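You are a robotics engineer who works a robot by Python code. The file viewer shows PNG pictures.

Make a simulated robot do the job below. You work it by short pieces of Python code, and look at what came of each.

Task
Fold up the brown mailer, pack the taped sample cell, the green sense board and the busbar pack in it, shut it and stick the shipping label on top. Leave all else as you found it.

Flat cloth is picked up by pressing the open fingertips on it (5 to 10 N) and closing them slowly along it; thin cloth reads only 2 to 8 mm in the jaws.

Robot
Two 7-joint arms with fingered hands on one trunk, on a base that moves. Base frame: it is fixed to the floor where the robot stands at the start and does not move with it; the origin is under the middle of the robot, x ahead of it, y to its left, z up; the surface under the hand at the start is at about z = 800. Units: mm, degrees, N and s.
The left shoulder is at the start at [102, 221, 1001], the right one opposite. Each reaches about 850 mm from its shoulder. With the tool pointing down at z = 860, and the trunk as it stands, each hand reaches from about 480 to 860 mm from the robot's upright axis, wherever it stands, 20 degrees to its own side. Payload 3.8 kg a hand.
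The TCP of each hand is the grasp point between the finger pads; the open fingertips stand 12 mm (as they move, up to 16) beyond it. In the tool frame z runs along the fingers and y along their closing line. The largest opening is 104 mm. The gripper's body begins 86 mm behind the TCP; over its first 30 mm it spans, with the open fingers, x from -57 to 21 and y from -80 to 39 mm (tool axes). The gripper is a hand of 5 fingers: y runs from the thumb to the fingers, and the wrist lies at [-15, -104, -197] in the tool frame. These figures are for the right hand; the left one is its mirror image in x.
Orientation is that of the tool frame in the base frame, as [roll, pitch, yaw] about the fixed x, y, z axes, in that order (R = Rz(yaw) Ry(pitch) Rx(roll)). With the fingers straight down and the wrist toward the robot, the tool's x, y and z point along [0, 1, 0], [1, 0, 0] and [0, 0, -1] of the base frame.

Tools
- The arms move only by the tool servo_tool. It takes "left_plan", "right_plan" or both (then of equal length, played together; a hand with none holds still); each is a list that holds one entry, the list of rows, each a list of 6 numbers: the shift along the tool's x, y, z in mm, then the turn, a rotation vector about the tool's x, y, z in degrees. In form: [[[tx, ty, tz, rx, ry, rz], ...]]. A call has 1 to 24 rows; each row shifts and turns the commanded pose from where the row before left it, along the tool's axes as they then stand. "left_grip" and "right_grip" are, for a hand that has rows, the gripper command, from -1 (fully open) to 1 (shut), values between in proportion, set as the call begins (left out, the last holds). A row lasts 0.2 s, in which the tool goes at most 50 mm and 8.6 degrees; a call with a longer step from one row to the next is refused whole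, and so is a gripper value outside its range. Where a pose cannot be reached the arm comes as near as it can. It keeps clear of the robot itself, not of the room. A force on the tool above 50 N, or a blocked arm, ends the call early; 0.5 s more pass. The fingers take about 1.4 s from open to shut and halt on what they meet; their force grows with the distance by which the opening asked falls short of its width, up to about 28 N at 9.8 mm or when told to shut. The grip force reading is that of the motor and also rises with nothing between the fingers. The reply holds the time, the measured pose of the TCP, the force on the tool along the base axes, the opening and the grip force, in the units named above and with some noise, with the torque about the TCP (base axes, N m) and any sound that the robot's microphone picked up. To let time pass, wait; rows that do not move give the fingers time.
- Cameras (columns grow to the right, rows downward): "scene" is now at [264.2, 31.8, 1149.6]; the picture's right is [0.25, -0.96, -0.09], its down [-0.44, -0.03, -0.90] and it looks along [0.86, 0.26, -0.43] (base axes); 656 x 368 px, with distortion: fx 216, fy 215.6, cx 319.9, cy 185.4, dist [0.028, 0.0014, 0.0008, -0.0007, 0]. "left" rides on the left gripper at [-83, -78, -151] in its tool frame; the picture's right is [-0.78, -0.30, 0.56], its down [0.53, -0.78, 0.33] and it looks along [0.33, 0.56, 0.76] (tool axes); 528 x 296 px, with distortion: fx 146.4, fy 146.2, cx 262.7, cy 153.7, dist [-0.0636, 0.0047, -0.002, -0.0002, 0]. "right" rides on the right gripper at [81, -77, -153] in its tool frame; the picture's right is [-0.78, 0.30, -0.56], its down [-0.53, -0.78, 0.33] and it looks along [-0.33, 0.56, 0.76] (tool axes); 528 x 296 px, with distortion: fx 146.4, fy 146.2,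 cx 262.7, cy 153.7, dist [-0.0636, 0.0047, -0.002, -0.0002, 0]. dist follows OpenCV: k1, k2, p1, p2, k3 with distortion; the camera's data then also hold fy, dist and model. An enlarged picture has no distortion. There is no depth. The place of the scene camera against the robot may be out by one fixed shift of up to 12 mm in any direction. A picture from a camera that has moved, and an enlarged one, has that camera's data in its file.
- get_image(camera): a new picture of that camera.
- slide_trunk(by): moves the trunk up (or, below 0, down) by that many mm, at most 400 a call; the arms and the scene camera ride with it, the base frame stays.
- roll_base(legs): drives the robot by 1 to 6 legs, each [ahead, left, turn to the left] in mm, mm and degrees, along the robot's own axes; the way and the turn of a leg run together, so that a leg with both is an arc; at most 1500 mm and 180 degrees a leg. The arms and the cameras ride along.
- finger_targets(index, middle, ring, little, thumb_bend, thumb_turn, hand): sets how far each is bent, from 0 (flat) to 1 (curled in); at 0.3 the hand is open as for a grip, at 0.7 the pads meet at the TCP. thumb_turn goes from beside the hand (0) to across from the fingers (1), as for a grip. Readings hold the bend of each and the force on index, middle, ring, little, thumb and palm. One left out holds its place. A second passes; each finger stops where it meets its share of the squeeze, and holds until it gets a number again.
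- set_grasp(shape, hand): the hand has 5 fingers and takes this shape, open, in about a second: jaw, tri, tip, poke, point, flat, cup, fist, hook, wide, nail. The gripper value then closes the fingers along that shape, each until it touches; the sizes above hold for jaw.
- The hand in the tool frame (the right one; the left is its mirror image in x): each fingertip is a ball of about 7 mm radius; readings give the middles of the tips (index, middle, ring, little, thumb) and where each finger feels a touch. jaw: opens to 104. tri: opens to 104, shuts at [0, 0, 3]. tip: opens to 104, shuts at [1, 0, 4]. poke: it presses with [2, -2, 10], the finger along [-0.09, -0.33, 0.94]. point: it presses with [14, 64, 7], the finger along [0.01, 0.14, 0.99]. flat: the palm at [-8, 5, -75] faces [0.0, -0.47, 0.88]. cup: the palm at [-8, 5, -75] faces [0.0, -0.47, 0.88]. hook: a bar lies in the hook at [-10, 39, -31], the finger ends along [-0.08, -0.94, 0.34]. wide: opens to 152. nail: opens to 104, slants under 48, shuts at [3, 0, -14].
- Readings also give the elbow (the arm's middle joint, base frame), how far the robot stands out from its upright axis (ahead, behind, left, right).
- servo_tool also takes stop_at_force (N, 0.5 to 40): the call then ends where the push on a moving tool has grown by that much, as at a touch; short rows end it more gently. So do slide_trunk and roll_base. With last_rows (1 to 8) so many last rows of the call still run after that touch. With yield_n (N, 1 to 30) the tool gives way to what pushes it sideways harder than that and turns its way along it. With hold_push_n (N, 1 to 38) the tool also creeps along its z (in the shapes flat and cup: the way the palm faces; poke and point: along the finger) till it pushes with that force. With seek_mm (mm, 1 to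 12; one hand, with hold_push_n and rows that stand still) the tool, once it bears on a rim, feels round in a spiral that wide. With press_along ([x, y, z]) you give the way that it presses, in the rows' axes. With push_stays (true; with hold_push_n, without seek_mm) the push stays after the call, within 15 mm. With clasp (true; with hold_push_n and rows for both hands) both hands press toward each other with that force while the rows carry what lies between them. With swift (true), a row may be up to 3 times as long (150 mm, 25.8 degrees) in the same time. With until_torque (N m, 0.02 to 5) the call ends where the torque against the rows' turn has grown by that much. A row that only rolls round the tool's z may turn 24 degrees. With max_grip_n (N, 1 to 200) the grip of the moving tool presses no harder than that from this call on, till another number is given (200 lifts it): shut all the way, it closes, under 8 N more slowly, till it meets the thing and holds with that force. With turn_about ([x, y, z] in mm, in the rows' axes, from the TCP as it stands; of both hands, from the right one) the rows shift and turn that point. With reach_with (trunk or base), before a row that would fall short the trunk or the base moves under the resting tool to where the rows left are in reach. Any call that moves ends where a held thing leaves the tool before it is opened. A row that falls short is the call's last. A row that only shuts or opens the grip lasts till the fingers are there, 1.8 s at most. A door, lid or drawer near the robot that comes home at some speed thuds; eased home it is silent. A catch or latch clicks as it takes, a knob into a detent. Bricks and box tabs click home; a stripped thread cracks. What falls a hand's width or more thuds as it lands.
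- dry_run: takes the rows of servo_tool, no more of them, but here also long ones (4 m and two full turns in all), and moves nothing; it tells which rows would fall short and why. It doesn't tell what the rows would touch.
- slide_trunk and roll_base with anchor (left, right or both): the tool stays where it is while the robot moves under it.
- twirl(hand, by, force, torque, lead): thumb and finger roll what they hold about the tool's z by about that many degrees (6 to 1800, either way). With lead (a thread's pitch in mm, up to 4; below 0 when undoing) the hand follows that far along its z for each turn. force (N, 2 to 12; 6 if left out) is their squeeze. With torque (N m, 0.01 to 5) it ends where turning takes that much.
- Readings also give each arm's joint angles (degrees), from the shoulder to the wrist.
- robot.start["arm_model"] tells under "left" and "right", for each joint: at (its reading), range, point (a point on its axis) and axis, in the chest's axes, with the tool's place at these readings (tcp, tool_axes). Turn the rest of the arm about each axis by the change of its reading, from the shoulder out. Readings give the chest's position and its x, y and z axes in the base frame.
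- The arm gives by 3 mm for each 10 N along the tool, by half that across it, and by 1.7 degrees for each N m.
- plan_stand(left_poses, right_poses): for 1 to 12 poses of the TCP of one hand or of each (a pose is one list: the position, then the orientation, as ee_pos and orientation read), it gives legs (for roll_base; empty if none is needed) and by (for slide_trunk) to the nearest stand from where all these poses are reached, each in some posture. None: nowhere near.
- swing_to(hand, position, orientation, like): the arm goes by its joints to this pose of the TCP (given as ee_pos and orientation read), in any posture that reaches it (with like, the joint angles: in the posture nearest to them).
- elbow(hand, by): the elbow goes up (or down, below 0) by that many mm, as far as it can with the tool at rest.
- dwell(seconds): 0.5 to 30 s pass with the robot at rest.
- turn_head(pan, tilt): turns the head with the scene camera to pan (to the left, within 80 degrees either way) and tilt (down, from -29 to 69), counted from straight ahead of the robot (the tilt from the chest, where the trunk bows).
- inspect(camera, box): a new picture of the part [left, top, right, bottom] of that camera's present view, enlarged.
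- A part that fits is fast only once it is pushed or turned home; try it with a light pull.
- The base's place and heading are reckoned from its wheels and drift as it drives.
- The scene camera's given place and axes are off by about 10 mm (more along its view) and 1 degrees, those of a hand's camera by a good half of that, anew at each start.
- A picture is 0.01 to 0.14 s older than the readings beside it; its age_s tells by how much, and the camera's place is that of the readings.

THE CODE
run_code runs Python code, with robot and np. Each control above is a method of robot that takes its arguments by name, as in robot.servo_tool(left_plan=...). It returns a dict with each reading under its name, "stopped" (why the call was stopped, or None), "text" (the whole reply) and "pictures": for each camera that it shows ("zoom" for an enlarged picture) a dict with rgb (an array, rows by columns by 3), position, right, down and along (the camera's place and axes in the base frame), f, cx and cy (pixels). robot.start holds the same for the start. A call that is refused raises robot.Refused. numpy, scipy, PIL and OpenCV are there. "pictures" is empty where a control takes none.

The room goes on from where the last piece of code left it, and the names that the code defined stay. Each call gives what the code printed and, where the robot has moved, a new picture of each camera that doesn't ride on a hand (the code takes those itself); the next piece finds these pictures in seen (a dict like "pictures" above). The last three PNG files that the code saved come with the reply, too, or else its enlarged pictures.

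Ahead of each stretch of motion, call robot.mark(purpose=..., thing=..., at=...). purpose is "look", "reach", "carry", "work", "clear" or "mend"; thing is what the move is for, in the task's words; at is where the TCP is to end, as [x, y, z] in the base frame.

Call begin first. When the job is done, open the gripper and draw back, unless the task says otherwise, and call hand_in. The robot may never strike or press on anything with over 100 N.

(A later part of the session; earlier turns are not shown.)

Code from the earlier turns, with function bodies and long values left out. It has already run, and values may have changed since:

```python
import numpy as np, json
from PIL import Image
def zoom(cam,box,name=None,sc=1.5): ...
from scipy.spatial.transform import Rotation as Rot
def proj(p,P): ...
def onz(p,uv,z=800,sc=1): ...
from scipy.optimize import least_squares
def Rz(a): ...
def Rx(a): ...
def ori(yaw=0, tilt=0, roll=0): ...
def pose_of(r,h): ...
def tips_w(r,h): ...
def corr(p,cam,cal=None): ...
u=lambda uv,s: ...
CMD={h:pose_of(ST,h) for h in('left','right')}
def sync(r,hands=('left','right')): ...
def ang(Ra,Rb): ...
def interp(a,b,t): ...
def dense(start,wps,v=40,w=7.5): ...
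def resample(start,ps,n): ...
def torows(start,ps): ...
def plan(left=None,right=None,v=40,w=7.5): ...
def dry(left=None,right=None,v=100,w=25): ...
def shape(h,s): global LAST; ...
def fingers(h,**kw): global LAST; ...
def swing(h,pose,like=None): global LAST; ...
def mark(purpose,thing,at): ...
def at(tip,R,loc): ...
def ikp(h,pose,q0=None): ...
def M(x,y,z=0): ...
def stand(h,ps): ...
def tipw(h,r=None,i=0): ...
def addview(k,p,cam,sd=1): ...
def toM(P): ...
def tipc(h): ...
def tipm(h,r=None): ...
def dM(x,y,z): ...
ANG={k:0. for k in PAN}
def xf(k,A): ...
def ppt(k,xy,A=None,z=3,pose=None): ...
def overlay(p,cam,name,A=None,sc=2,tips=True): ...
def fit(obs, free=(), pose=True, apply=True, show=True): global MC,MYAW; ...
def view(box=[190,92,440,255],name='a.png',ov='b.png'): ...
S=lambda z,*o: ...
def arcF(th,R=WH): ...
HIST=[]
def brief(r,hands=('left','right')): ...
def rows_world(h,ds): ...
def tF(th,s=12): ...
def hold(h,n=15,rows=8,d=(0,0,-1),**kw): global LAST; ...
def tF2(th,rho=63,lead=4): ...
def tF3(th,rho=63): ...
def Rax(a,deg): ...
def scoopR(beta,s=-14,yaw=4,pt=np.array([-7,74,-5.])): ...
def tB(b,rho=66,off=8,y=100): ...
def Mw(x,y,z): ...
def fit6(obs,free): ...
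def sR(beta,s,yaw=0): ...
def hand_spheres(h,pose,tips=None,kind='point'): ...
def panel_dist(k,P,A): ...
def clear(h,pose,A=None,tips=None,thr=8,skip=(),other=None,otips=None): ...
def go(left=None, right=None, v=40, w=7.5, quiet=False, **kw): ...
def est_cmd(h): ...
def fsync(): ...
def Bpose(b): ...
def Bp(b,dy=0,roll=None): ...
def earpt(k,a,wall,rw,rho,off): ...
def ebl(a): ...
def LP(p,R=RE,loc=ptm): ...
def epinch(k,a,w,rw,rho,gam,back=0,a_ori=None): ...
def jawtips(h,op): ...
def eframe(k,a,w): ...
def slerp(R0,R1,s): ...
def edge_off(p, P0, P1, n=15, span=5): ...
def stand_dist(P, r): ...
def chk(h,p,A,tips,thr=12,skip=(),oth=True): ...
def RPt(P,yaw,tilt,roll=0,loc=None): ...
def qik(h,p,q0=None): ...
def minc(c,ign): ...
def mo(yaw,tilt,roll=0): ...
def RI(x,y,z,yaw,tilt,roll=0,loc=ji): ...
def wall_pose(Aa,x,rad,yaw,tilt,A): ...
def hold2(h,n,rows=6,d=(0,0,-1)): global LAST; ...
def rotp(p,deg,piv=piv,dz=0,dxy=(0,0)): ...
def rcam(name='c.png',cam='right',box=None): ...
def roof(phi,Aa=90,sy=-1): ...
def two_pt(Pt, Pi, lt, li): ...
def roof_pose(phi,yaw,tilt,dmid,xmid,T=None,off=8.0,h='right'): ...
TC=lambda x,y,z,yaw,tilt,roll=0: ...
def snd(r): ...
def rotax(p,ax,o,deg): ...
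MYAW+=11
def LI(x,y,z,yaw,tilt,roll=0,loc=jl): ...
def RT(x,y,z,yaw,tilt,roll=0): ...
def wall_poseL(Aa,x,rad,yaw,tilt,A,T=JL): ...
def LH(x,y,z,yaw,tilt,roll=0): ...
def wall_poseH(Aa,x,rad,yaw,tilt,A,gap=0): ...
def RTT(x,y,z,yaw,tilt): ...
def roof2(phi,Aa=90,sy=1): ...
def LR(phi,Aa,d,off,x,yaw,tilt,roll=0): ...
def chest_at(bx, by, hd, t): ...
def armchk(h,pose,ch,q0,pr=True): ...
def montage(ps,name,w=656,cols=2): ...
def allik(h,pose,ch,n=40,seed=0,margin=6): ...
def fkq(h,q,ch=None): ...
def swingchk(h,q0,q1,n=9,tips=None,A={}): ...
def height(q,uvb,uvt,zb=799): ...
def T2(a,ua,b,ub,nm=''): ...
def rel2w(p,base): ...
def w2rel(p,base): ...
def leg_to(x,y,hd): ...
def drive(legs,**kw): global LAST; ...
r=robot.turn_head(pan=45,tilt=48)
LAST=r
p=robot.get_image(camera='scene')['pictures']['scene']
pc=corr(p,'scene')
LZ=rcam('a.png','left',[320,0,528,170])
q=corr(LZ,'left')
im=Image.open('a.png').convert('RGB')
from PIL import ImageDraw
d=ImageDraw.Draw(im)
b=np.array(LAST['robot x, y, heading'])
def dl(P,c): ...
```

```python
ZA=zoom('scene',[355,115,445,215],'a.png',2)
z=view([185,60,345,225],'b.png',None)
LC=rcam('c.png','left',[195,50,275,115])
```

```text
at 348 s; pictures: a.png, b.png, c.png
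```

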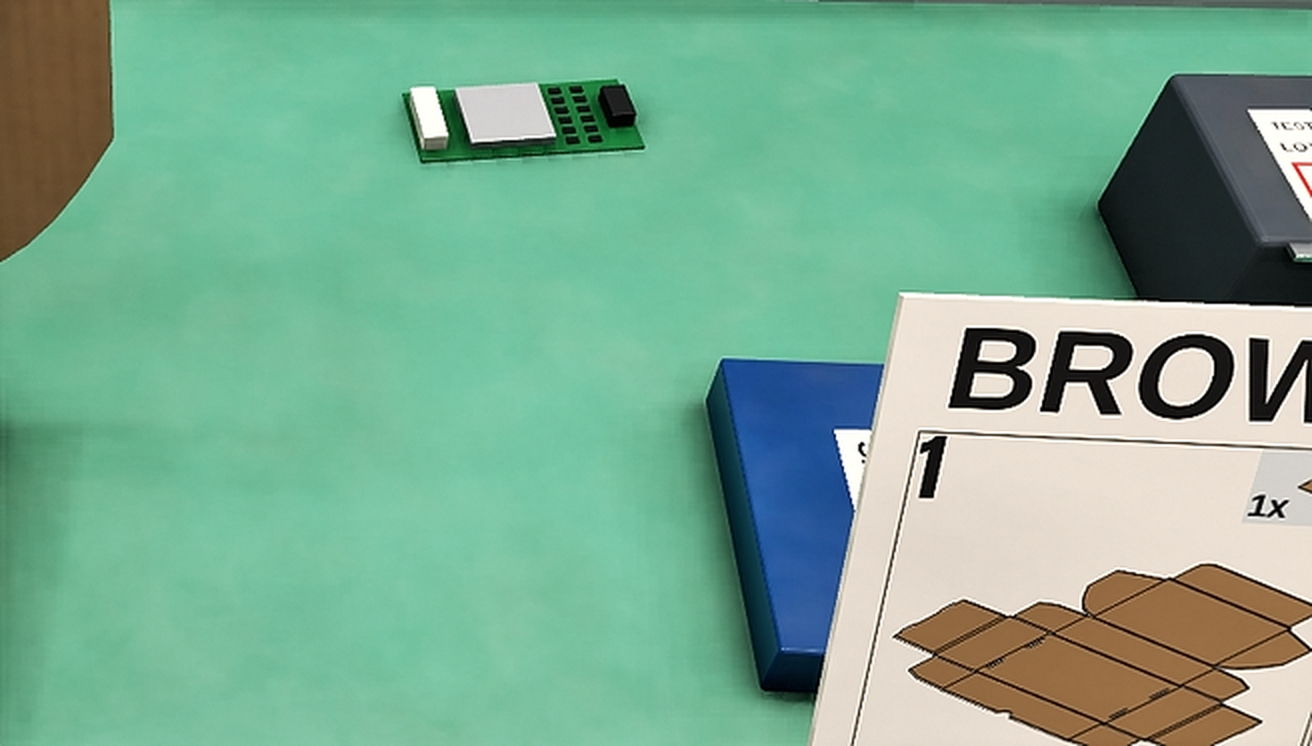

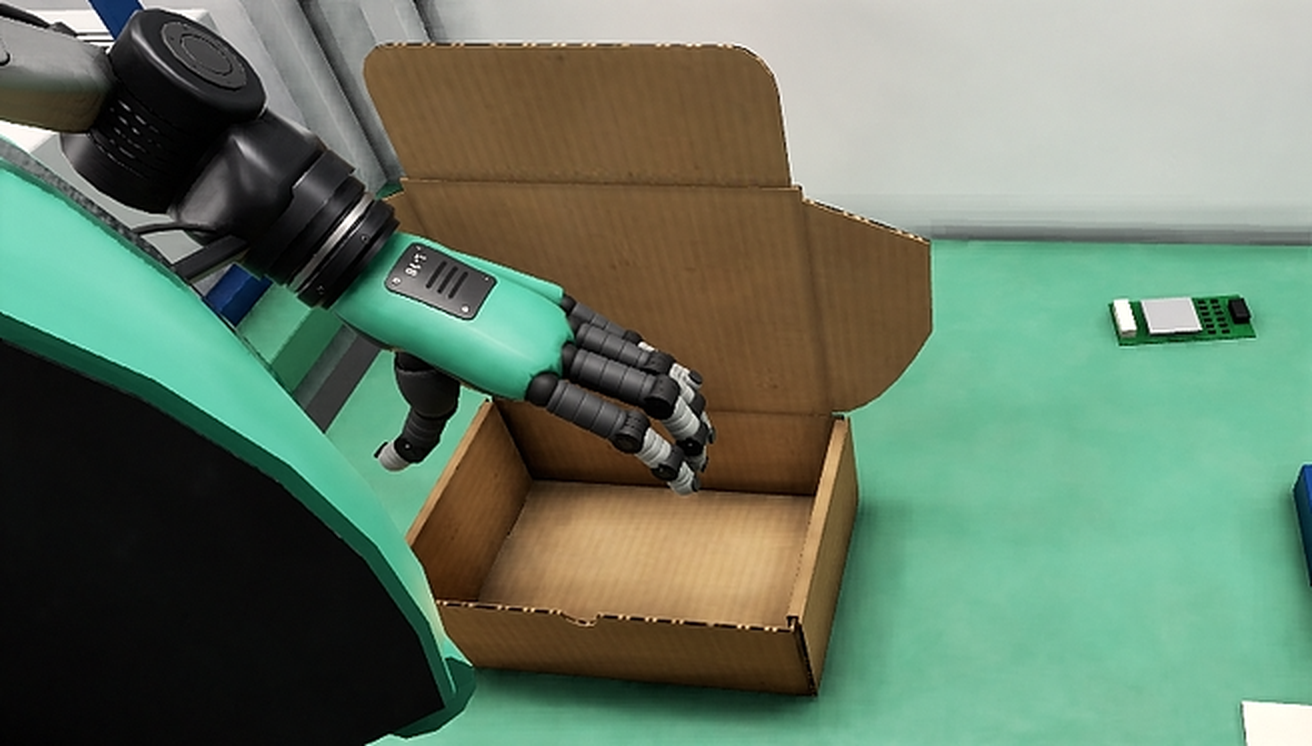

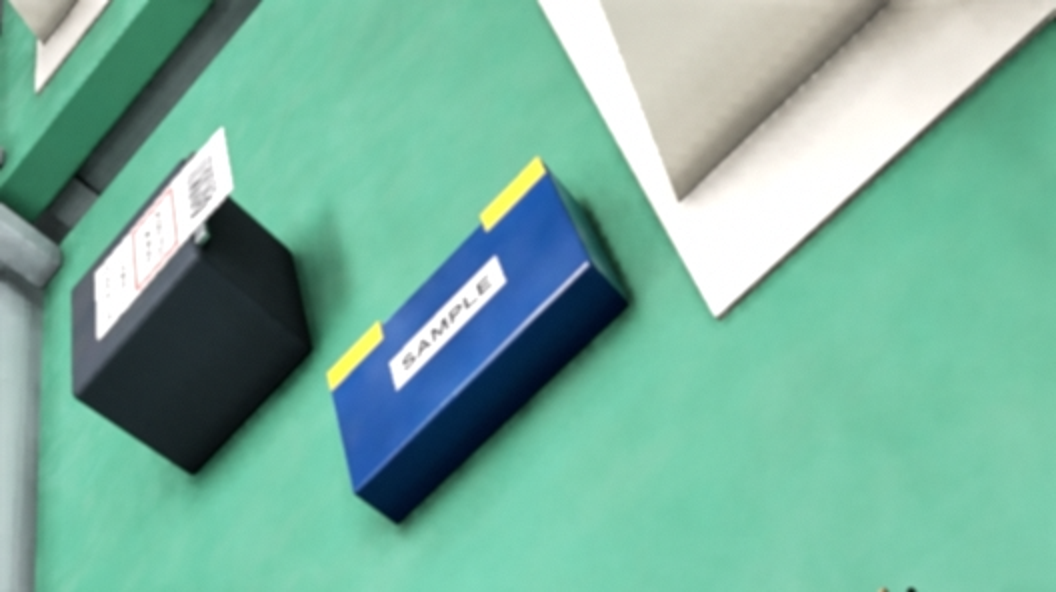

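```python
a=corr(ZA,'scene');b=corr(LC,'left')
print('cell FL top',onz(a,(721,359),825,2),'NL top',onz(a,(778,650),825,2),'FL bot',onz(a,(706,402),799,2),'NL bot',onz(a,(761,688),799,2))
print('left cam',onz(b,(354,491),825,2),onz(b,(590,262),825,2),onz(b,(397,523),799,2),onz(b,(629,302),799,2))
T2(a,(721,359),b,(354,491),'FLt');T2(a,(778,650),b,(590,262),'NLt')
print('board',np.round([onz(a,uv,800.6,2) for uv in [(403,93),(420,160),(644,147),(618,80)]],1))
fit(S(z,('B',(82.3,117),(533,479)),('lid',(318.2,-117),(801,186)),('lid',(318.2,117),(401,180)),('dR',(287.6,-183),(931,241)),('AR',(-83.3,-204),(800,618)),('AR',(83.3,-204),(848,416)),('AR',(-83.3,-124.5),(816,694))),free=('lid',))
ANG['lid']=(ANG['lid']+180)%360-180
overlay(z,'scene','b.png')
```

```text
cell FL top [825.8 -47.  825. ] NL top [680.2 -49.2 825. ] FL bot [825.7 -47.5 799. ] NL bot [680.9 -50.6 799. ]
left cam [824.  -44.5 825. ] [679.5 -46.9 825. ] [825.1 -46.6 799. ] [679.1 -50.4 799. ]
FLt [825.7 -47.  824.2] [array([-0.1,  0.8]), array([-0.8, -0. ])]
NLt [680.3 -49.4 824. ] [array([-0.2,  0.6]), array([-0.6, -0. ])]
board [[1030.7   79.4  800.6]
 [ 977.5   71.3  800.6]
 [ 994.3  -37.   800.6]
 [1047.7  -29.1  800.6]]
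pose [712.4 382.2   0.5] {'lid': np.float64(3.0)} res [ 3.4  1.2  3.7  0.3 -0.5 -0.   0.1 -0.4 -0.8  0.4 -2.3 -2.4 -0.1 -0.1]
at 348 s; pictures: b.png
```

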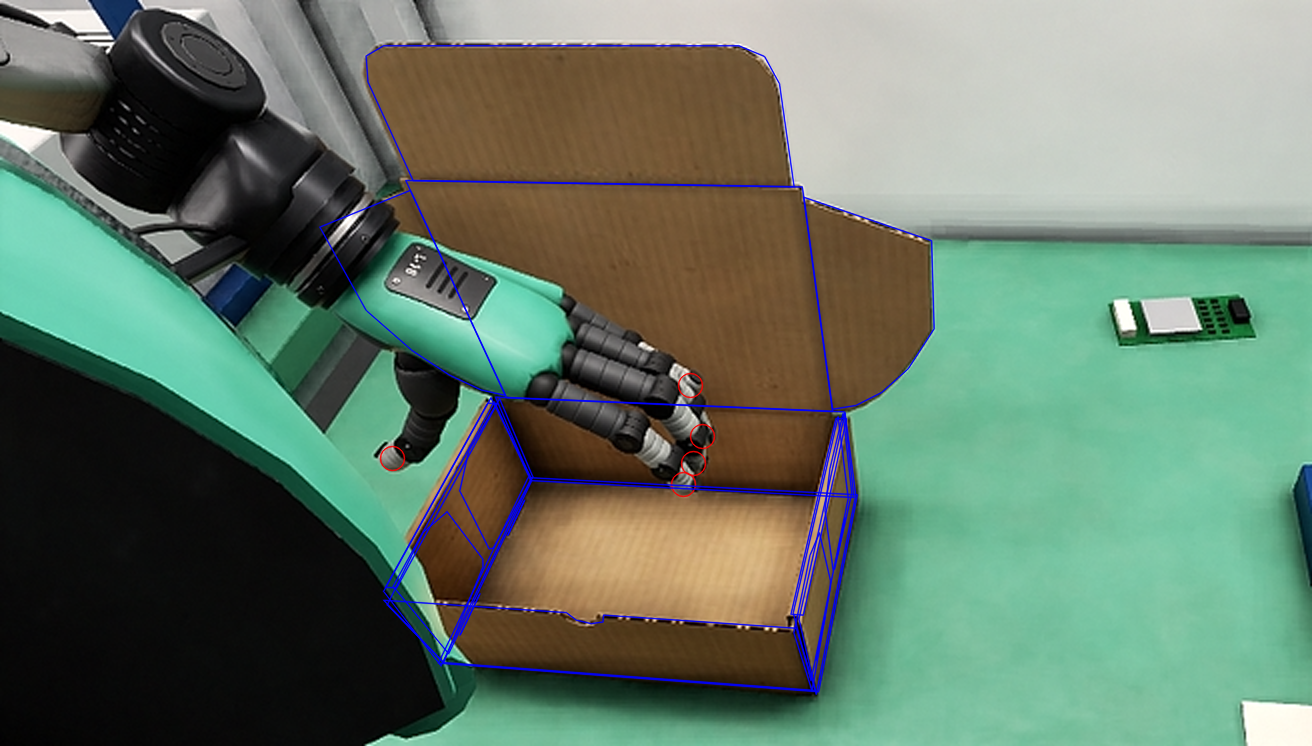

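```python
CELL=np.array([753.8,-96.4]);CYAW=0.95
Rc=ori(CYAW-90,0);gc=np.array([750.5,-96.4,816.])
wl=[(np.array([690,220,938.]),ori(-89,0)),(np.array([738,40,925.]),Rc),(gc+[0,35,80],Rc),(gc+[0,0,45],Rc)]
d=dry(left=wl+[(gc,Rc)],v=40)
q=None
for p in wl+[(gc,Rc)]: q=ikp('left',p,q);print(chk('left',p,{},LAST['left_fingertips'],20))
if 'every row' in d['text']:
    mark('reach','taped sample cell',gc)
    r=go(left=wl,v=42,left_grip=-0.6)
    print(r['left_fingertips'],r['left_width'])
    LC=rcam('c.png','left',[150,90,390,260])
```

```text
every row is in reach
left fingertips at the last pose, as now bent (base frame): [[747.0, -179.0, 830.0], [764.0, -180.0, 829.0], [781.0, -181.0, 833.0], [798.0, -174.0, 853.0], [750.0, -14.0, 831.0]]
left [690. 220. 938.] q [ 29. 108. -51. 120. 128. -33. -58.] err 0.0 0.0 elb [ 521.  548. 1295.] wr [ 703.  325. 1135.]
{}
left [738.  40. 925.] q [ 54.  65. -59. 100.  89. -53. -25.] err 0.0 0.0 elb [ 608.  440. 1145.] wr [ 751.  145. 1122.]
{}
left [750. -61. 896.] q [ 61.  44. -63.  81.  81. -54. -24.] err 0.0 0.0 elb [ 624.  341. 1114.] wr [ 764.   43. 1093.]
{'STAND': -6}
left [750. -96. 861.] q [ 61.  36. -65.  71.  80. -51. -27.] err 0.0 0.0 elb [ 619.  301. 1099.] wr [ 764.    8. 1058.]
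{'STAND': -12}
left [750. -96. 816.] q [ 58.  33. -66.  65.  81. -47. -32.] err 0.0 0.0 elb [ 609.  291. 1083.] wr [ 764.    8. 1013.]
{'STAND': -12}
t 351.3 stopped: None
left pos [754.6, -99.4, 861.8] ori [179.9, -0.1, 0.9] F [-0.1, 0.6, 0.5] T [0.02, 0.01, 0.01] w 121.1 g 0.0 ff [0.0, 0.0, 0.1, 0.0, 0.1, 0.0]
  > stops so far: 1
  lag left [ 4.1 -3.   0.8] 0.2 q [54.5, 32.2, -52.9, 69.9, 72.4, -56.7, -29.6] elb [605.3, 292.5, 1075.8] tip [  32.  -522.3   59.4] [-5.6, 67.9, -1.6] touch None
  other right [-0.8, 0.2, -0.1] [-270.7 -981.   459.1]
[[-5.6, 67.9, -1.6], [11.2, 67.5, -1.2], [26.8, 67.9, -5.4], [43.5, 64.9, -24.2], [-0.7, -67.6, -3.4]] 121.1
at 351 s; pictures: scene, c.png
```

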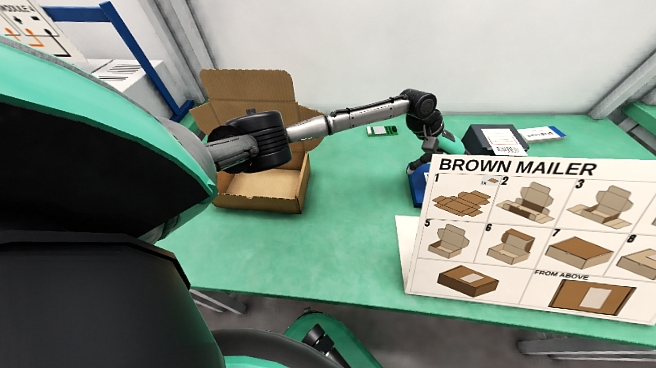

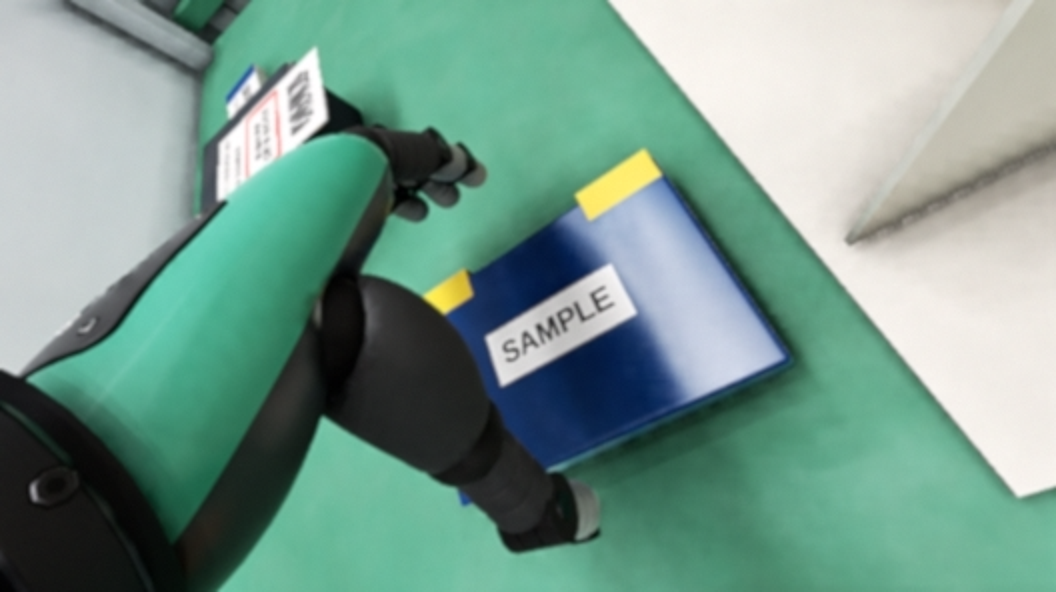

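```python
b=corr(LC,'left')
P_=np.array([onz(b,uv,825,2) for uv in [(789,358),(664,176),(644,149),(576,196),(467,270)]]);print(np.round(P_,1))
sync(LAST,('left',))
gc=np.array([750.5,-96.4,815.5])
r=go(left=[(gc+[0,0,25],Rc),(gc,Rc)],v=22)
print(tips_w(r,'left'))
```

```text
[[ 681.5  -49.9  825. ]
 [ 683.3 -133.4  825. ]
 [ 684.2 -150.6  825. ]
 [ 721.7 -149.1  825. ]
 [ 791.2 -147.1  825. ]]
t 352.2 stopped: None
left pos [750.2, -95.6, 814.6] ori [179.9, 0.0, 0.9] F [0.1, -0.8, 0.2] T [0.0, 0.04, 0.0] w 121.1 g 0.0 ff [0.1, 0.0, 0.0, 0.0, 0.1, 0.0]
  > stops so far: 1
  lag left [-0.3  0.8 -0.9] 0.1 q [51.1, 30.2, -53.2, 65.5, 72.3, -52.3, -33.6] elb [595.1, 287.5, 1061.8] tip [  27.6 -518.5   12.2] [-5.6, 67.9, -1.6] touch None
  other right [0.0, 0.9, 0.3] [-270.5 -981.2  458.9]
[[ 745.7 -163.6  816.3]
 [ 762.5 -162.9  815.9]
 [ 778.1 -163.1  820.1]
 [ 794.7 -159.8  838.9]
 [ 748.4  -28.   817.9]]
at 352 s; pictures: scene
```

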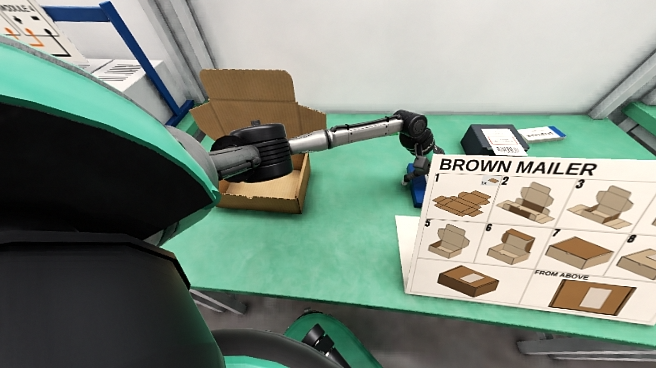

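```python
r=robot.servo_tool(left_plan=[[[0]*6]*5],left_grip=1,max_grip_n=200);LAST=r;HIST.append(r);brief(r,('left',));print(r['left_fingertips'],r['left_touch'])
```

```text
t 354.2 stopped: None
left pos [749.5, -94.5, 817.4] ori [-179.6, -0.1, 0.8] F [-0.6, 0.0, 4.5] T [0.05, -0.06, -0.13] w 91.8 g 27.8 ff [15.7, 9.5, 4.0, 2.2, 32.3, 0.0]
  > stops so far: 1
[[-6.0, 53.2, 3.6], [11.1, 50.7, 4.0], [26.9, 50.9, 0.4], [43.0, 48.9, -15.3], [-0.9, -57.0, 1.4]] [[-6.4, 46.8, -9.7], [10.6, 46.9, 3.5], [26.9, 46.8, 0.0], [42.7, 48.9, -10.3], [-0.6, -49.9, -8.8]]
at 354 s; pictures: scene
```

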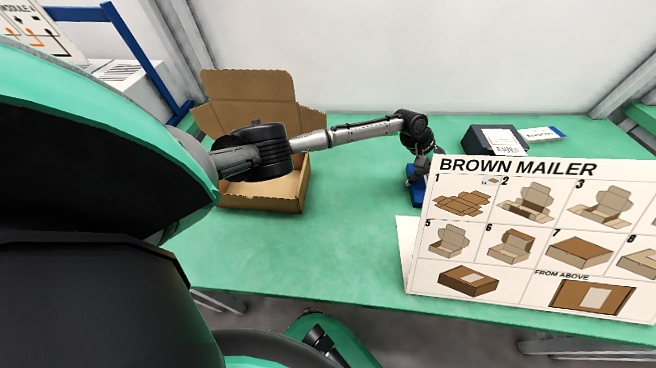

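```python
mark('carry','taped sample cell',M(3,-36,20))
r=go(left=[(gc+[0,0,12],Rc),(gc+[0,4,30],Rc),(gc+[0,30,55],Rc)],v=16)
print(r['left_fingertips'],r['left_touch'])
LC=rcam('c.png','left',[150,90,390,260])
```

```text
t 355.8 stopped: None
left pos [749.8, -66.4, 871.1] ori [-179.7, 0.0, 1.0] F [-0.4, -0.3, -9.3] T [0.03, 0.06, 0.02] w 99.4 g 28.4 ff [15.3, 12.6, 5.5, 0.6, 32.7, 0.0]
  > stops so far: 1
  lag left [-0.7  0.   0.6] 0.3 q [51.0, 38.6, -50.7, 78.7, 72.7, -58.2, -27.4] elb [605.5, 326.0, 1077.5] tip [  27.6 -489.3   68.4] [-4.8, 54.3, 4.1] touch [[-7.1, 47.7, -8.4], [11.0, 48.2, 3.7], [26.8, 48.1, 1.1], [42.2, 48.7, -8.7], [0.6, -48.8, -7.0]]
  other right [0.0, 0.2, 0.0] [-268.2 -980.8  459.9]
[[-4.8, 54.3, 4.1], [11.2, 52.1, 4.0], [27.9, 51.9, 0.1], [43.0, 48.9, -15.3], [0.5, -56.0, 3.0]] [[-7.1, 47.7, -8.4], [11.0, 48.2, 3.7], [26.8, 48.1, 1.1], [42.2, 48.7, -8.7], [0.6, -48.8, -7.0]]
at 356 s; pictures: scene, c.png
```

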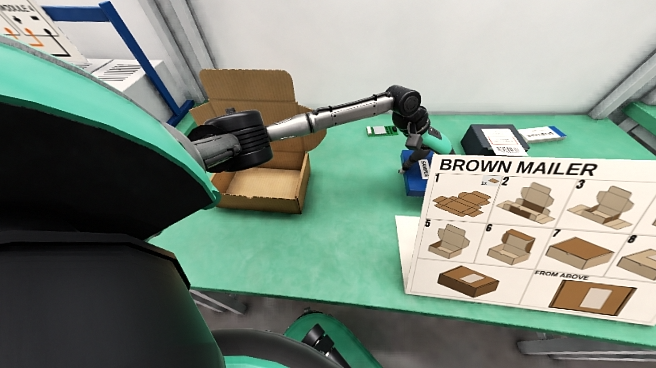

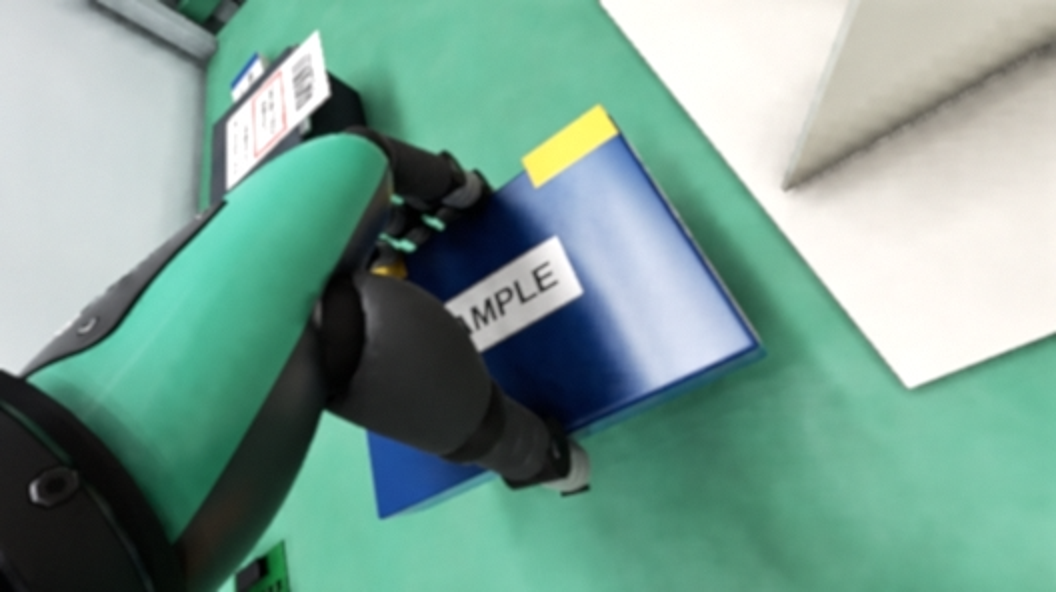

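```python
b=corr(LC,'left');pH,RH=pose_of(LAST,'left')
# cell frame: x along length, y left, z up, origin at the middle of the top face
OBJ=np.array([[-72.8,48,0],[72.8,48,0],[-72.8,-53.5,0],[-35,-53,0]]);UV=np.array([u(x,2) for x in [(761,346),(380,517),(601,104),(522,160)]])
def pnp(cam,OBJ,UV,x0,wrot=0.02):
    f=lambda x:np.r_[(proj(cam,OBJ@Rot.from_rotvec(np.radians(x[3:])).as_matrix().T+x[:3])-UV).ravel(),wrot*(x[3:]-x0[3:])]
    s=least_squares(f,x0);return s.x,np.round(s.fun[:2*len(OBJ)],1)
x,e=pnp(b,OBJ,UV,np.r_[pH+[3,0,8],0,0,1]);print(x,e,'rel',x[:3]-pH)
ZA=zoom('scene',[380,125,460,210],'a.png',2)
```

```text
[752.8 -65.9 875.1  -2.5  -3.1   1.1] [-0.7  0.   0.2  0.6  0.2  0.1  0.5 -0.8] rel [3.  0.5 4. ]
at 356 s; pictures: a.png
```

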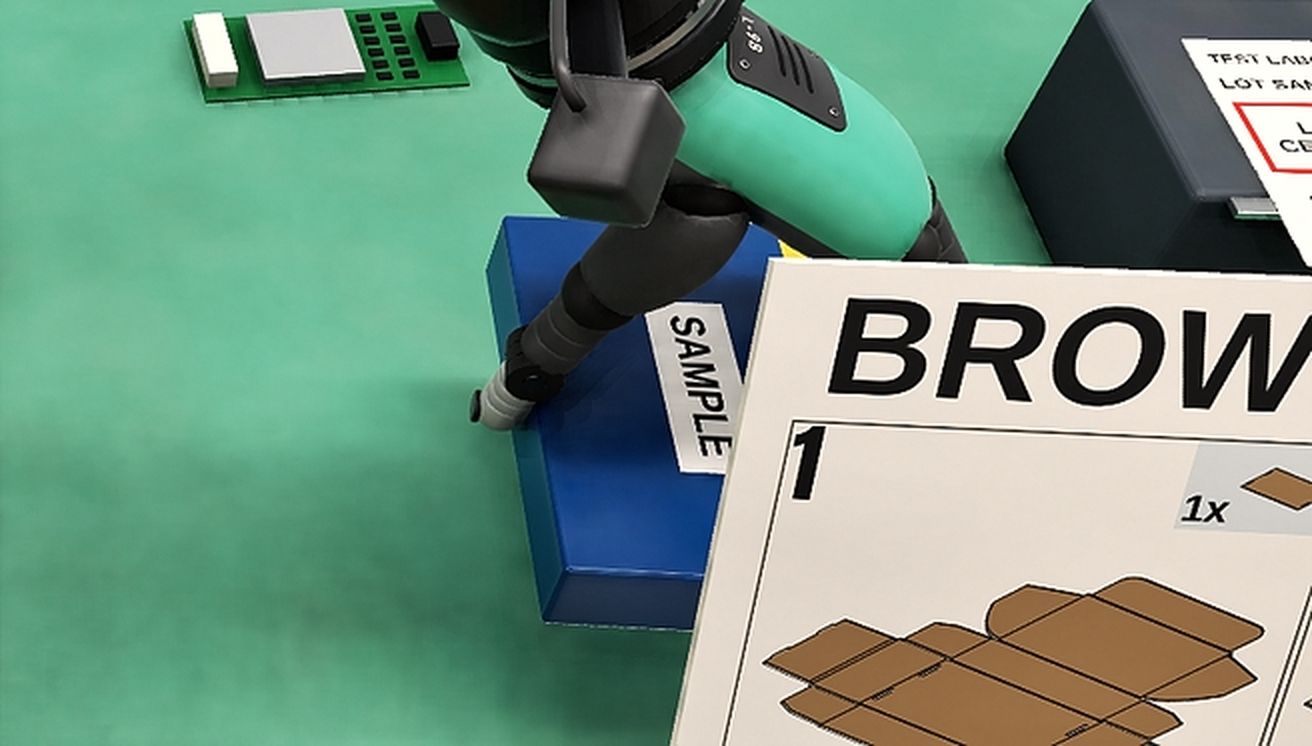

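```python
Rb=ori(MYAW-90-0.1,0)
wl=[(np.array([735,30,900.]),Rc),(np.array([700,130,917.]),Rc),(np.array([697,240,918.]),Rb),(M(-3,-45,117),Rb),(M(-1,-34,108),Rb)]
d=dry(left=wl+[(M(-1,-34,22),Rb)],v=35)
q=None
for p in wl+[(M(-1,-34,22),Rb)]: q=ikp('left',p,q);print(chk('left',p,{},LAST['left_fingertips'],20))
if 'every row' in d['text']:
    r=go(left=wl,v=34)
    LC=rcam('c.png','left',[150,70,420,270])
    z=view([185,60,345,225],'a.png',None)
```

```text
every row is in reach
left fingertips at the last pose, as now bent (base frame): [[702.0, 296.0, 816.0], [719.0, 298.0, 816.0], [735.0, 298.0, 820.0], [751.0, 302.0, 835.0], [708.0, 406.0, 817.0]]
left [735.  30. 900.] q [ 42.  58. -46.  98.  81. -57. -26.] err 0.0 0.0 elb [ 599.  428. 1105.] wr [ 748.  135. 1097.]
{}
left [700. 130. 917.] q [ 35.  85. -48. 115.  97. -43. -31.] err 0.0 0.0 elb [ 567.  518. 1195.] wr [ 713.  235. 1114.]
{}
left [697. 240. 918.] q [ 43. 105. -66. 118. 126. -36. -62.] err 0.0 0.0 elb [ 516.  558. 1273.] wr [ 711.  344. 1115.]
{}
left [710. 337. 916.] q [ 51. 113. -80. 110. 141. -43. -85.] err 0.0 0.0 elb [ 480.  575. 1290.] wr [ 724.  442. 1113.]
{}
left [712. 348. 907.] q [ 52. 113. -82. 108. 143. -44. -88.] err 0.0 0.0 elb [ 481.  575. 1287.] wr [ 726.  453. 1104.]
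{}
left [712. 348. 821.] q [  50.  102.  -91.  100.  149.  -36. -100.] err 0.0 0.0 elb [ 517.  561. 1248.] wr [ 726.  453. 1018.]
{'base:t0': 8, 'base:t1': 8, 'base:t2': 12, 'base:thtip': 8, 'eBR:f1': 18, 'eBR:t1': 18, 'eBR:f2': 20, 'eBR:t2': 20, 'IR:f1': 13, 'IR:t1': 13, 'IR:f2': 15, 'IR:t2': 15, 'table:t0': 11, 'table:t1': 11, 'table:t2': 15, 'table:thtip': 11}
t 359.3 stopped: None
left pos [708.6, 350.7, 907.5] ori [-179.9, 0.0, 0.3] F [0.0, 0.5, -8.4] T [0.02, 0.03, -0.01] w 93.0 g 28.2 ff [14.7, 11.7, 5.3, 0.8, 31.4, 0.0]
  > stops so far: 1
  lag left [-3.1  2.5  0.5] 0.2 q [41.2, 114.0, -75.4, 108.4, 149.8, -41.5, -93.6] elb [485.3, 566.5, 1307.0] tip [-10.2 -71.7 104.9] [-5.9, 52.7, 4.2] touch [[-7.7, 47.4, -7.6], [11.0, 47.8, 3.9], [27.1, 48.0, 0.1], [43.3, 48.2, -8.4], [-0.2, -48.7, -7.9]]
  other right [0.8, -0.1, -0.1] [-269.4 -981.3  459.2]
at 359 s; pictures: scene, c.png, a.png
```

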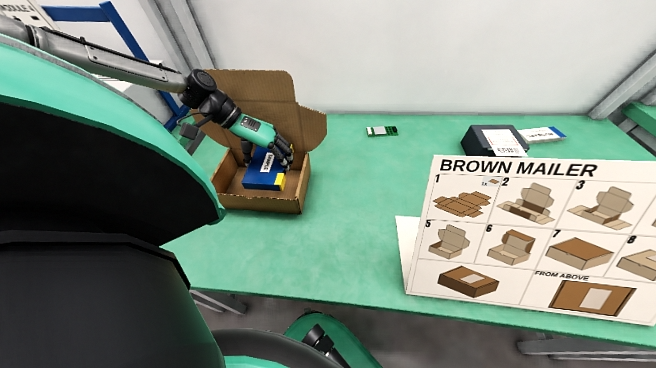

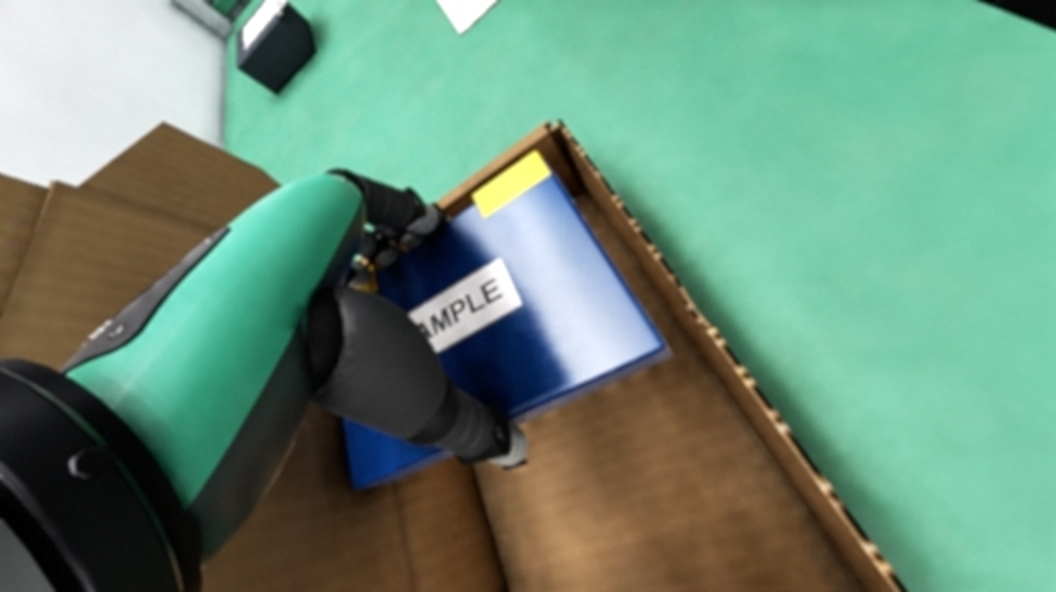

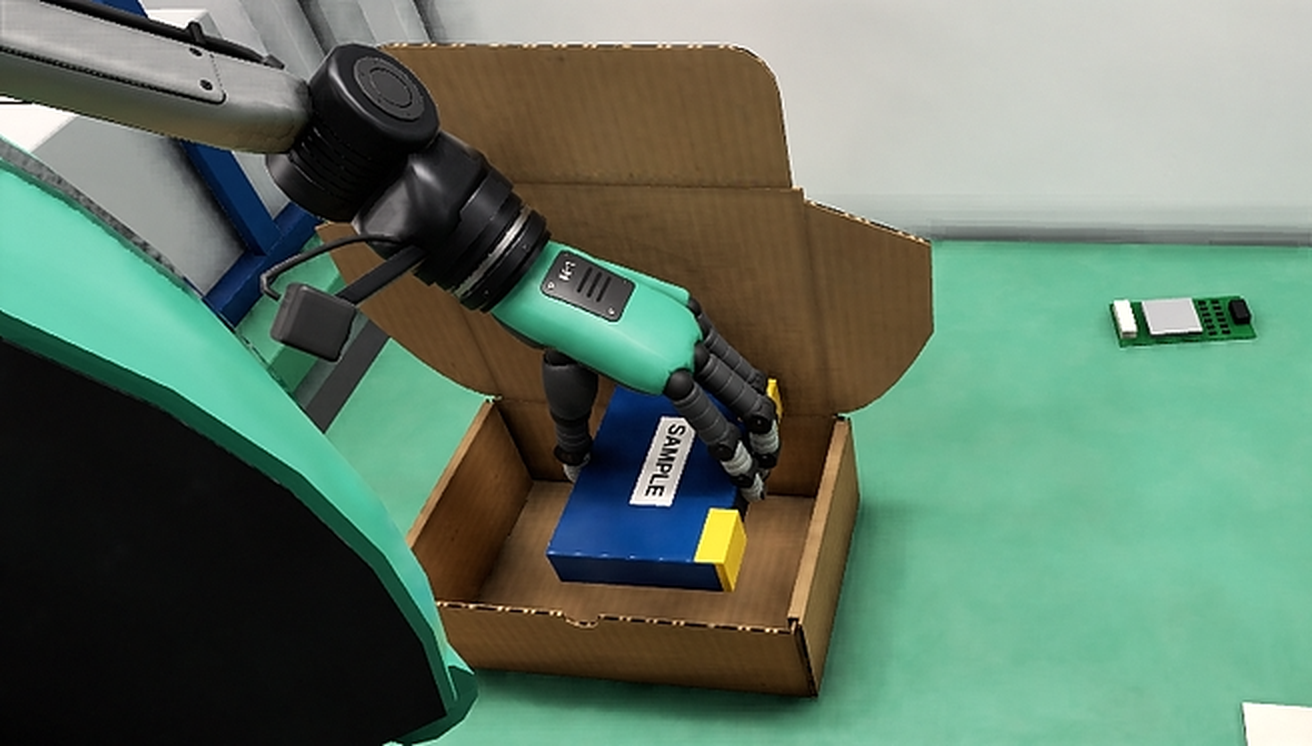

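```python
a=corr(z,'scene');b=corr(LC,'left')
for nm,ua,ub in [('cell NL top',(547,553),(664,346)),('tape NR top',(731,564),(537,151)),('tape inner',(709,508),(484,218)),('box front right',(793,620),(553,126)),('lid top R',(802,187),(52,180)),('flap R',(931,241),(164,122))]:
    X=T2(a,ua,b,ub,nm);print('    M',np.round(toM(X),1))
print('front wall top',[np.round(toM(onz(b,uv,799+78,2)),1) for uv in [(600,185),(740,372),(880,565)]],[np.round(toM(onz(a,uv,799+78,2)),1) for uv in [(450,603),(780,629)]])
print('back floor',[np.round(toM(onz(b,uv,801,2)),1) for uv in [(476,468),(508,590)]],[np.round(toM(onz(a,uv,801,2)),1) for uv in [(533,479),(810,495)]])
print('front floor',[np.round(toM(onz(b,uv,801,2)),1) for uv in [(590,197),(700,345),(860,570)]])
```

```text
cell NL top [640.8 398.7 910.6] [array([-0.5,  0.4]), array([-1.1, -0.3])]
    M [-71.4  17.2 111.6]
tape NR top [642.7 295.6 907.9] [array([-0.9,  1.3]), array([-1.7, -0.1])]
    M [-70.4 -85.9 108.9]
tape inner [678.7 315.4 912.8] [array([-0.2,  0.5]), array([-0.6, -0. ])]
    M [-34.2 -66.5 113.8]
box front right [629.4 262.9 878.4] [array([-0.9,  1.3]), array([-1.6, -0.1])]
    M [ -84.1 -118.6   79.4]
lid top R [ 800.6  268.2 1037.6] [array([0.2, 0.7]), array([-1.2,  0.1])]
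    M [  87.1 -114.8  238.6]
flap R [ 800.9  199.8 1005.5] [array([0.2, 1.7]), array([-1.9, -0. ])]
    M [  86.8 -183.2  206.5]
front wall top [array([-87.1, -67.6,  78. ]), array([-87.9,  31.3,  78. ]), array([-87.3,  88.1,  78. ])] [array([-85.6,  82.1,  78. ]), array([ -87.9, -112.8,   78. ])]
back floor [array([77.6, 21.1,  2. ]), array([80.9, 85.1,  2. ])] [array([ 82.5, 120.7,   2. ]), array([ 81.1, -90.1,   2. ])]
front floor [array([ -80.7, -108.5,    2. ]), array([-83.6,   8.8,   2. ]), array([-83.9, 108.8,   2. ])]
at 359 s; pictures: none, as the robot has not moved
```

```python
sync(LAST,('left',));p0,R0_=CMD['left']
r=go(left=[(p0+dM(0.7,-2.5,-30),R0_),(p0+dM(0.7,-2.5,-70),R0_)],v=24,quiet=True);print(r['left_contact_force'],toM(r['left_ee_pos']))
r=go(left=[(p0+dM(0.7,-2.5,-92),R0_)],v=4,stop_at_force=8)
print(toM(r['left_ee_pos']),r['left_touch'])
```

```text
[-0.3, 0.0, -8.6] [ -3.9 -35.   37.2]
t 362.4 stopped: stopped in row 6 (left hand): the force on the tool changed by as much as was asked; the commanded pose now lies on the row's line, as far along as the tool got
left pos [708.6, 347.3, 822.9] ori [-179.8, 0.2, 0.3] F [-0.4, 0.8, -7.1] T [0.05, 0.09, -0.02] w 99.0 g 27.9 ff [13.4, 11.8, 5.3, 0.1, 29.4, 0.1]
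  > stops so far: 1
  lag left [-0.7 -0.9  0. ] 0.2 q [41.3, 102.6, -83.9, 100.4, 151.9, -35.0, -101.5] elb [518.5, 557.9, 1258.6] tip [-10.3 -75.1  20.3] [-5.9, 52.7, 4.2] touch [[-6.0, 47.4, -8.6], [11.5, 48.0, 3.6], [26.6, 47.7, 1.2], None, [-0.3, -48.9, -6.5]]
  other right [1.0, 0.1, 0.7] [-269.8 -980.5  460.9]
[ -4.1 -34.9  23.9] [[-6.0, 47.4, -8.6], [11.5, 48.0, 3.6], [26.6, 47.7, 1.2], None, [-0.3, -48.9, -6.5]]
at 362 s; pictures: scene
```

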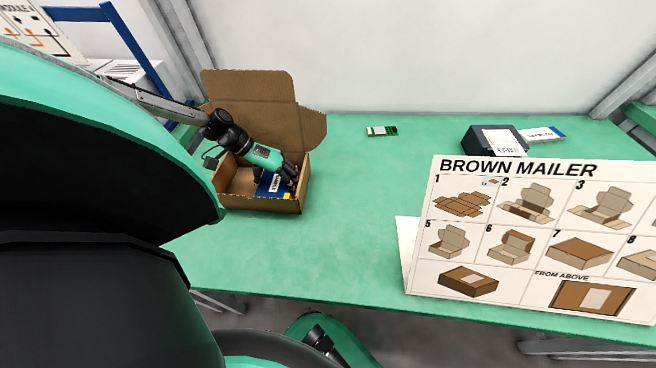

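```python
p0,R0_=CMD['left']
r=go(left=[(p0+[0,0,-3.2],R0_)],v=4,quiet=True);print(r['left_contact_force'],toM(r['left_ee_pos']))
mark('clear','taped sample cell',M(-25,-45,120))
r=robot.servo_tool(left_plan=[[[0]*6]*3],left_grip=-0.5);LAST=r;HIST.append(r);brief(r,('left',));print(r['left_fingertips'])
```

```text
[-0.6, 0.7, 0.3] [ -3.9 -35.   23.5]
t 365.1 stopped: None
left pos [708.9, 347.4, 822.6] ori [-179.9, -0.1, 0.4] F [-0.6, 0.7, -0.9] T [0.0, 0.0, -0.05] w 114.9 g 0.0 ff [0.0, 0.0, 0.0, 0.0, 0.0, 0.0]
  > stops so far: 1
[[-6.3, 63.4, 0.1], [10.6, 63.7, 1.1], [28.0, 64.0, -2.0], [43.4, 62.4, -22.8], [0.5, -63.5, -1.4]]
at 365 s; pictures: scene
```

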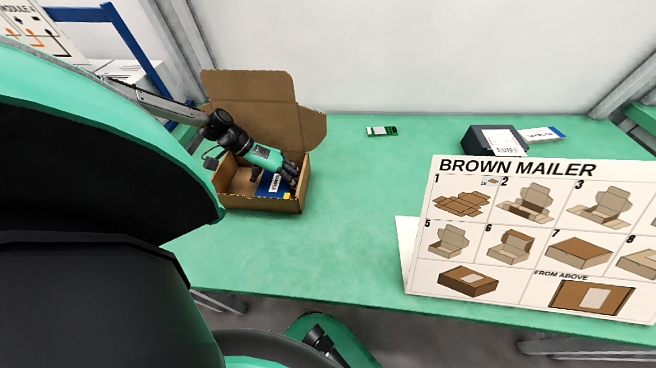

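```python
sync(LAST,('left',));p0,R0_=CMD['left']
r=go(left=[(p0+[0,0,35],R0_),(p0+[-5,0,90],R0_),(np.array([697,270,950.]),ori(-75,0))],v=40,quiet=True)
print(r['left_ee_pos'],r['left_joint angles'],r['left_elbow'])
z=view([185,60,345,225],'a.png',None)
mark('reach','green sense board',(1013,30,805))
r=drive([leg_to(193,20,-38)])
r=robot.slide_trunk(by=-70);LAST=r;HIST.append(r);sync(r);brief(r);print(r['chest position'],r['left_joint angles'],r['left_elbow'])
```

```text
[698.5, 271.0, 946.5] [33.8, 117.7, -61.7, 123.1, 136.6, -25.7, -58.8] [485.5, 557.5, 1332.1]
t 369.4 stopped: None
left pos [692.4, 130.8, 946.6] ori [-179.9, 0.2, 14.9] F [-0.2, 0.0, -1.2] T [0.03, 0.01, 0.0] w 114.9 g 0.2 ff [0.0, 0.0, 0.0, 0.1, 0.0, 0.1]
right pos [401.5, -715.6, 1227.8] ori [148.5, -14.0, 57.9] F [0.0, -0.5, -0.4] T [0.03, 0.0, 0.03] w 34.2 g 0.0 ff [0.1, 0.0, 0.0, 0.0, 0.0, 0.0]
  > stops so far: 1
[191.4, 20.8, -38.0] [33.8, 117.6, -61.6, 123.1, 136.5, -25.7, -58.7] [481.2, 416.5, 1333.6] [69.3, 73.7, -40.9, 82.2, 89.4, -45.6, 4.7] [-14.2, -449.7, 1208.2]
t 370.8 stopped: None
left pos [693.2, 133.2, 876.9] ori [180.0, 0.2, 15.0] F [-0.1, 0.1, -0.5] T [-0.01, -0.02, 0.02] w 114.9 g 0.0 ff [0.0, 0.1, 0.0, 0.0, 0.0, 0.1]
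right pos [402.3, -712.7, 1160.0] ori [148.1, -13.8, 57.7] F [-0.4, -0.3, 0.1] T [-0.01, 0.0, -0.02] w 34.2 g 0.0 ff [0.0, 0.0, 0.0, 0.0, 0.0, 0.0]
  > stops so far: 1
[196.9, 14.9, 1158.0] [57.8, 118.8, -76.8, 126.2, 124.6, -31.5, -51.4] [465.2, 430.2, 1233.9]
at 371 s; pictures: scene, a.png
```

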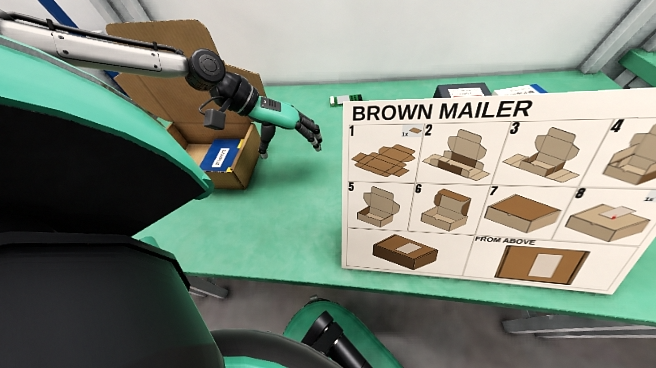

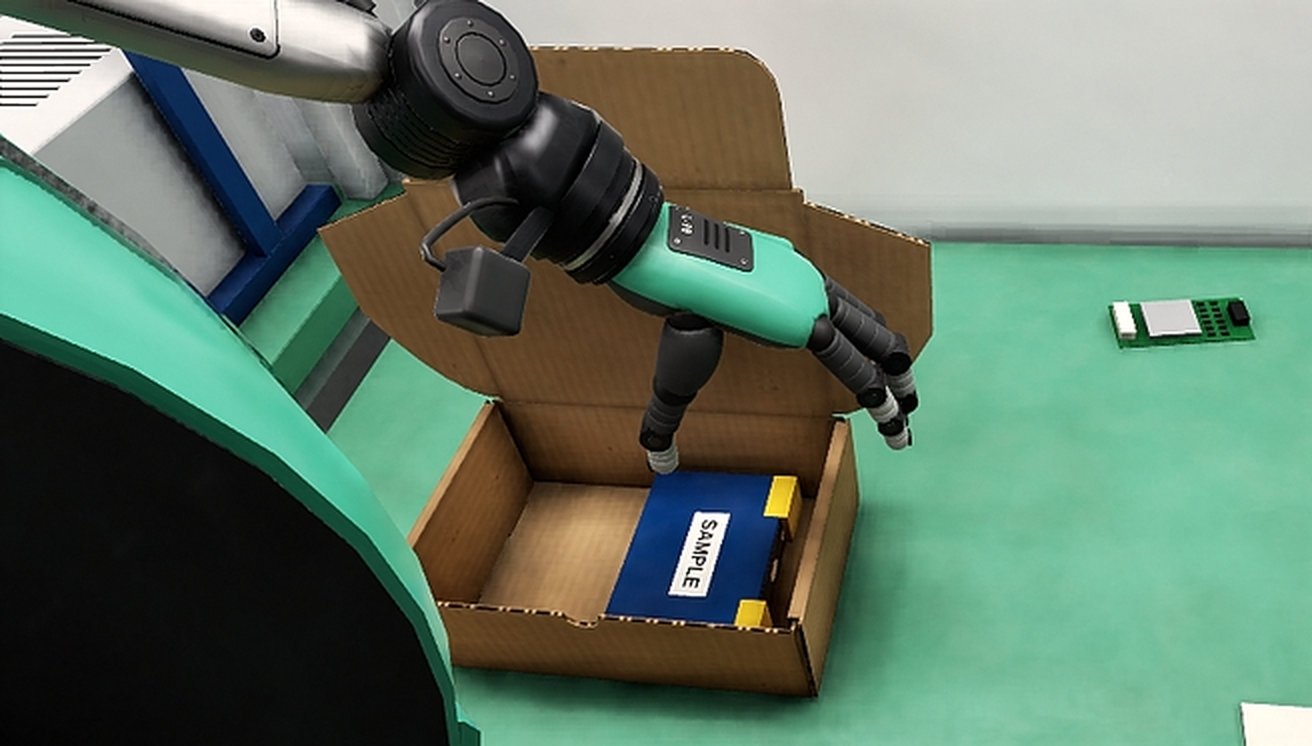

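```python
shape('left','nail');sync(LAST,('left',))
BRD=np.array([1011.5,30.0]);BYAW=8.9
Rbd=ori(BYAW,0)
wl=[(np.array([760,100,880.]),ori(-50,0)),(np.array([880,50,870.]),ori(-15,0)),(np.r_[BRD,850],Rbd)]
d=dry(left=wl+[(np.r_[BRD,800],Rbd)],v=35)
q=None
for p in wl+[(np.r_[BRD,800],Rbd)]: q=ikp('left',p,q);print(chk('left',p,{},LAST['left_fingertips'],30))
for r_ in HIST:
    for h in('left','right'):
        if r_[h+'_shape']=='nail': print(r_['clock'],h,r_[h+'_width'],r_[h+'_fingertips'][0],r_[h+'_fingertips'][4],r_.get(h+'_touch'))
```

```text
left nail [[-0.8, 56.7, 3.2], [8.8, -3.2, -45.1], [25.1, -6.7, -52.8], [36.6, -8.8, -57.3], [-0.5, -59.7, 0.7]] [0.32, 0.92, 0.94, 0.93, 0.34, 0.97]
every row is in reach
left fingertips at the last pose, as now bent (base frame): [[1068.0, 37.0, 798.0], [1005.0, 37.0, 846.0], [1000.0, 52.0, 854.0], [997.0, 64.0, 859.0], [951.0, 19.0, 799.0]]
left [760. 100. 880.] q [ 58. 109. -71. 123.  85. -31.   8.] err 0.0 0.0 elb [ 503.  418. 1204.] wr [ 704.  190. 1077.]
{}
left [880.  50. 870.] q [ 64.  82. -68. 103.  53. -56.  55.] err 0.0 0.0 elb [ 589.  351. 1125.] wr [ 783.   92. 1067.]
{}
left [1012.   30.  850.] q [ 74.  54. -69.  59.  46. -63.  60.] err 0.0 0.0 elb [ 643.  224. 1086.] wr [ 906.   29. 1047.]
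{}
left [1012.   30.  800.] q [ 71.  50. -70.  54.  45. -57.  61.] err 0.0 0.0 elb [ 641.  211. 1068.] wr [906.  29. 997.]
{'table:f0': 29, 'table:t0': -9, 'table:f1': 22, 'table:t1': 22, 'table:f2': 26, 'table:t2': 26, 'table:thumb': 11, 'table:thtip': -8}
at 372 s; pictures: scene
```

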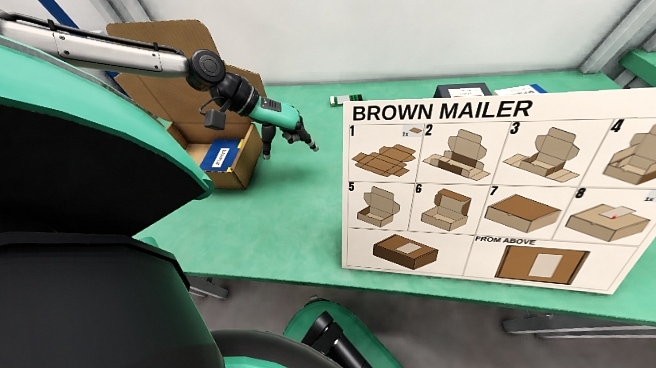

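```python
wl[-1]=(np.r_[BRD,838],Rbd)
r=go(left=wl,v=40,left_grip=0.04)
print(r['left_fingertips'],r['left_width'])
LC=rcam('c.png','left',[200,110,340,260])
ZA=zoom('scene',[310,70,380,110],'a.png',2)
```

```text
t 375.8 stopped: None
left pos [1014.0, 28.2, 836.4] ori [-179.9, 0.0, 98.8] F [0.0, 1.0, 0.3] T [0.02, 0.01, 0.03] w 50.0 g 0.1 ff [0.0, 0.1, 0.0, 0.1, 0.0, 0.0]
  > stops so far: 1
  lag left [ 2.5 -1.8 -1.6] 0.1 q [61.3, 46.8, -43.4, 56.8, 31.7, -66.6, 52.2] elb [632.2, 210.8, 1044.6] tip [ 339.1 -356.9   33.8] [-0.9, 32.2, -12.1] touch None
  other right [-0.2, -0.7, 0.7] [ -276.8 -1120.1   388.4]
[[-0.9, 32.2, -12.1], [9.0, -3.4, -47.8], [25.1, -6.6, -54.9], [36.5, -8.2, -60.6], [-1.5, -31.8, -13.0]] 50.0
at 376 s; pictures: scene, c.png, a.png
```

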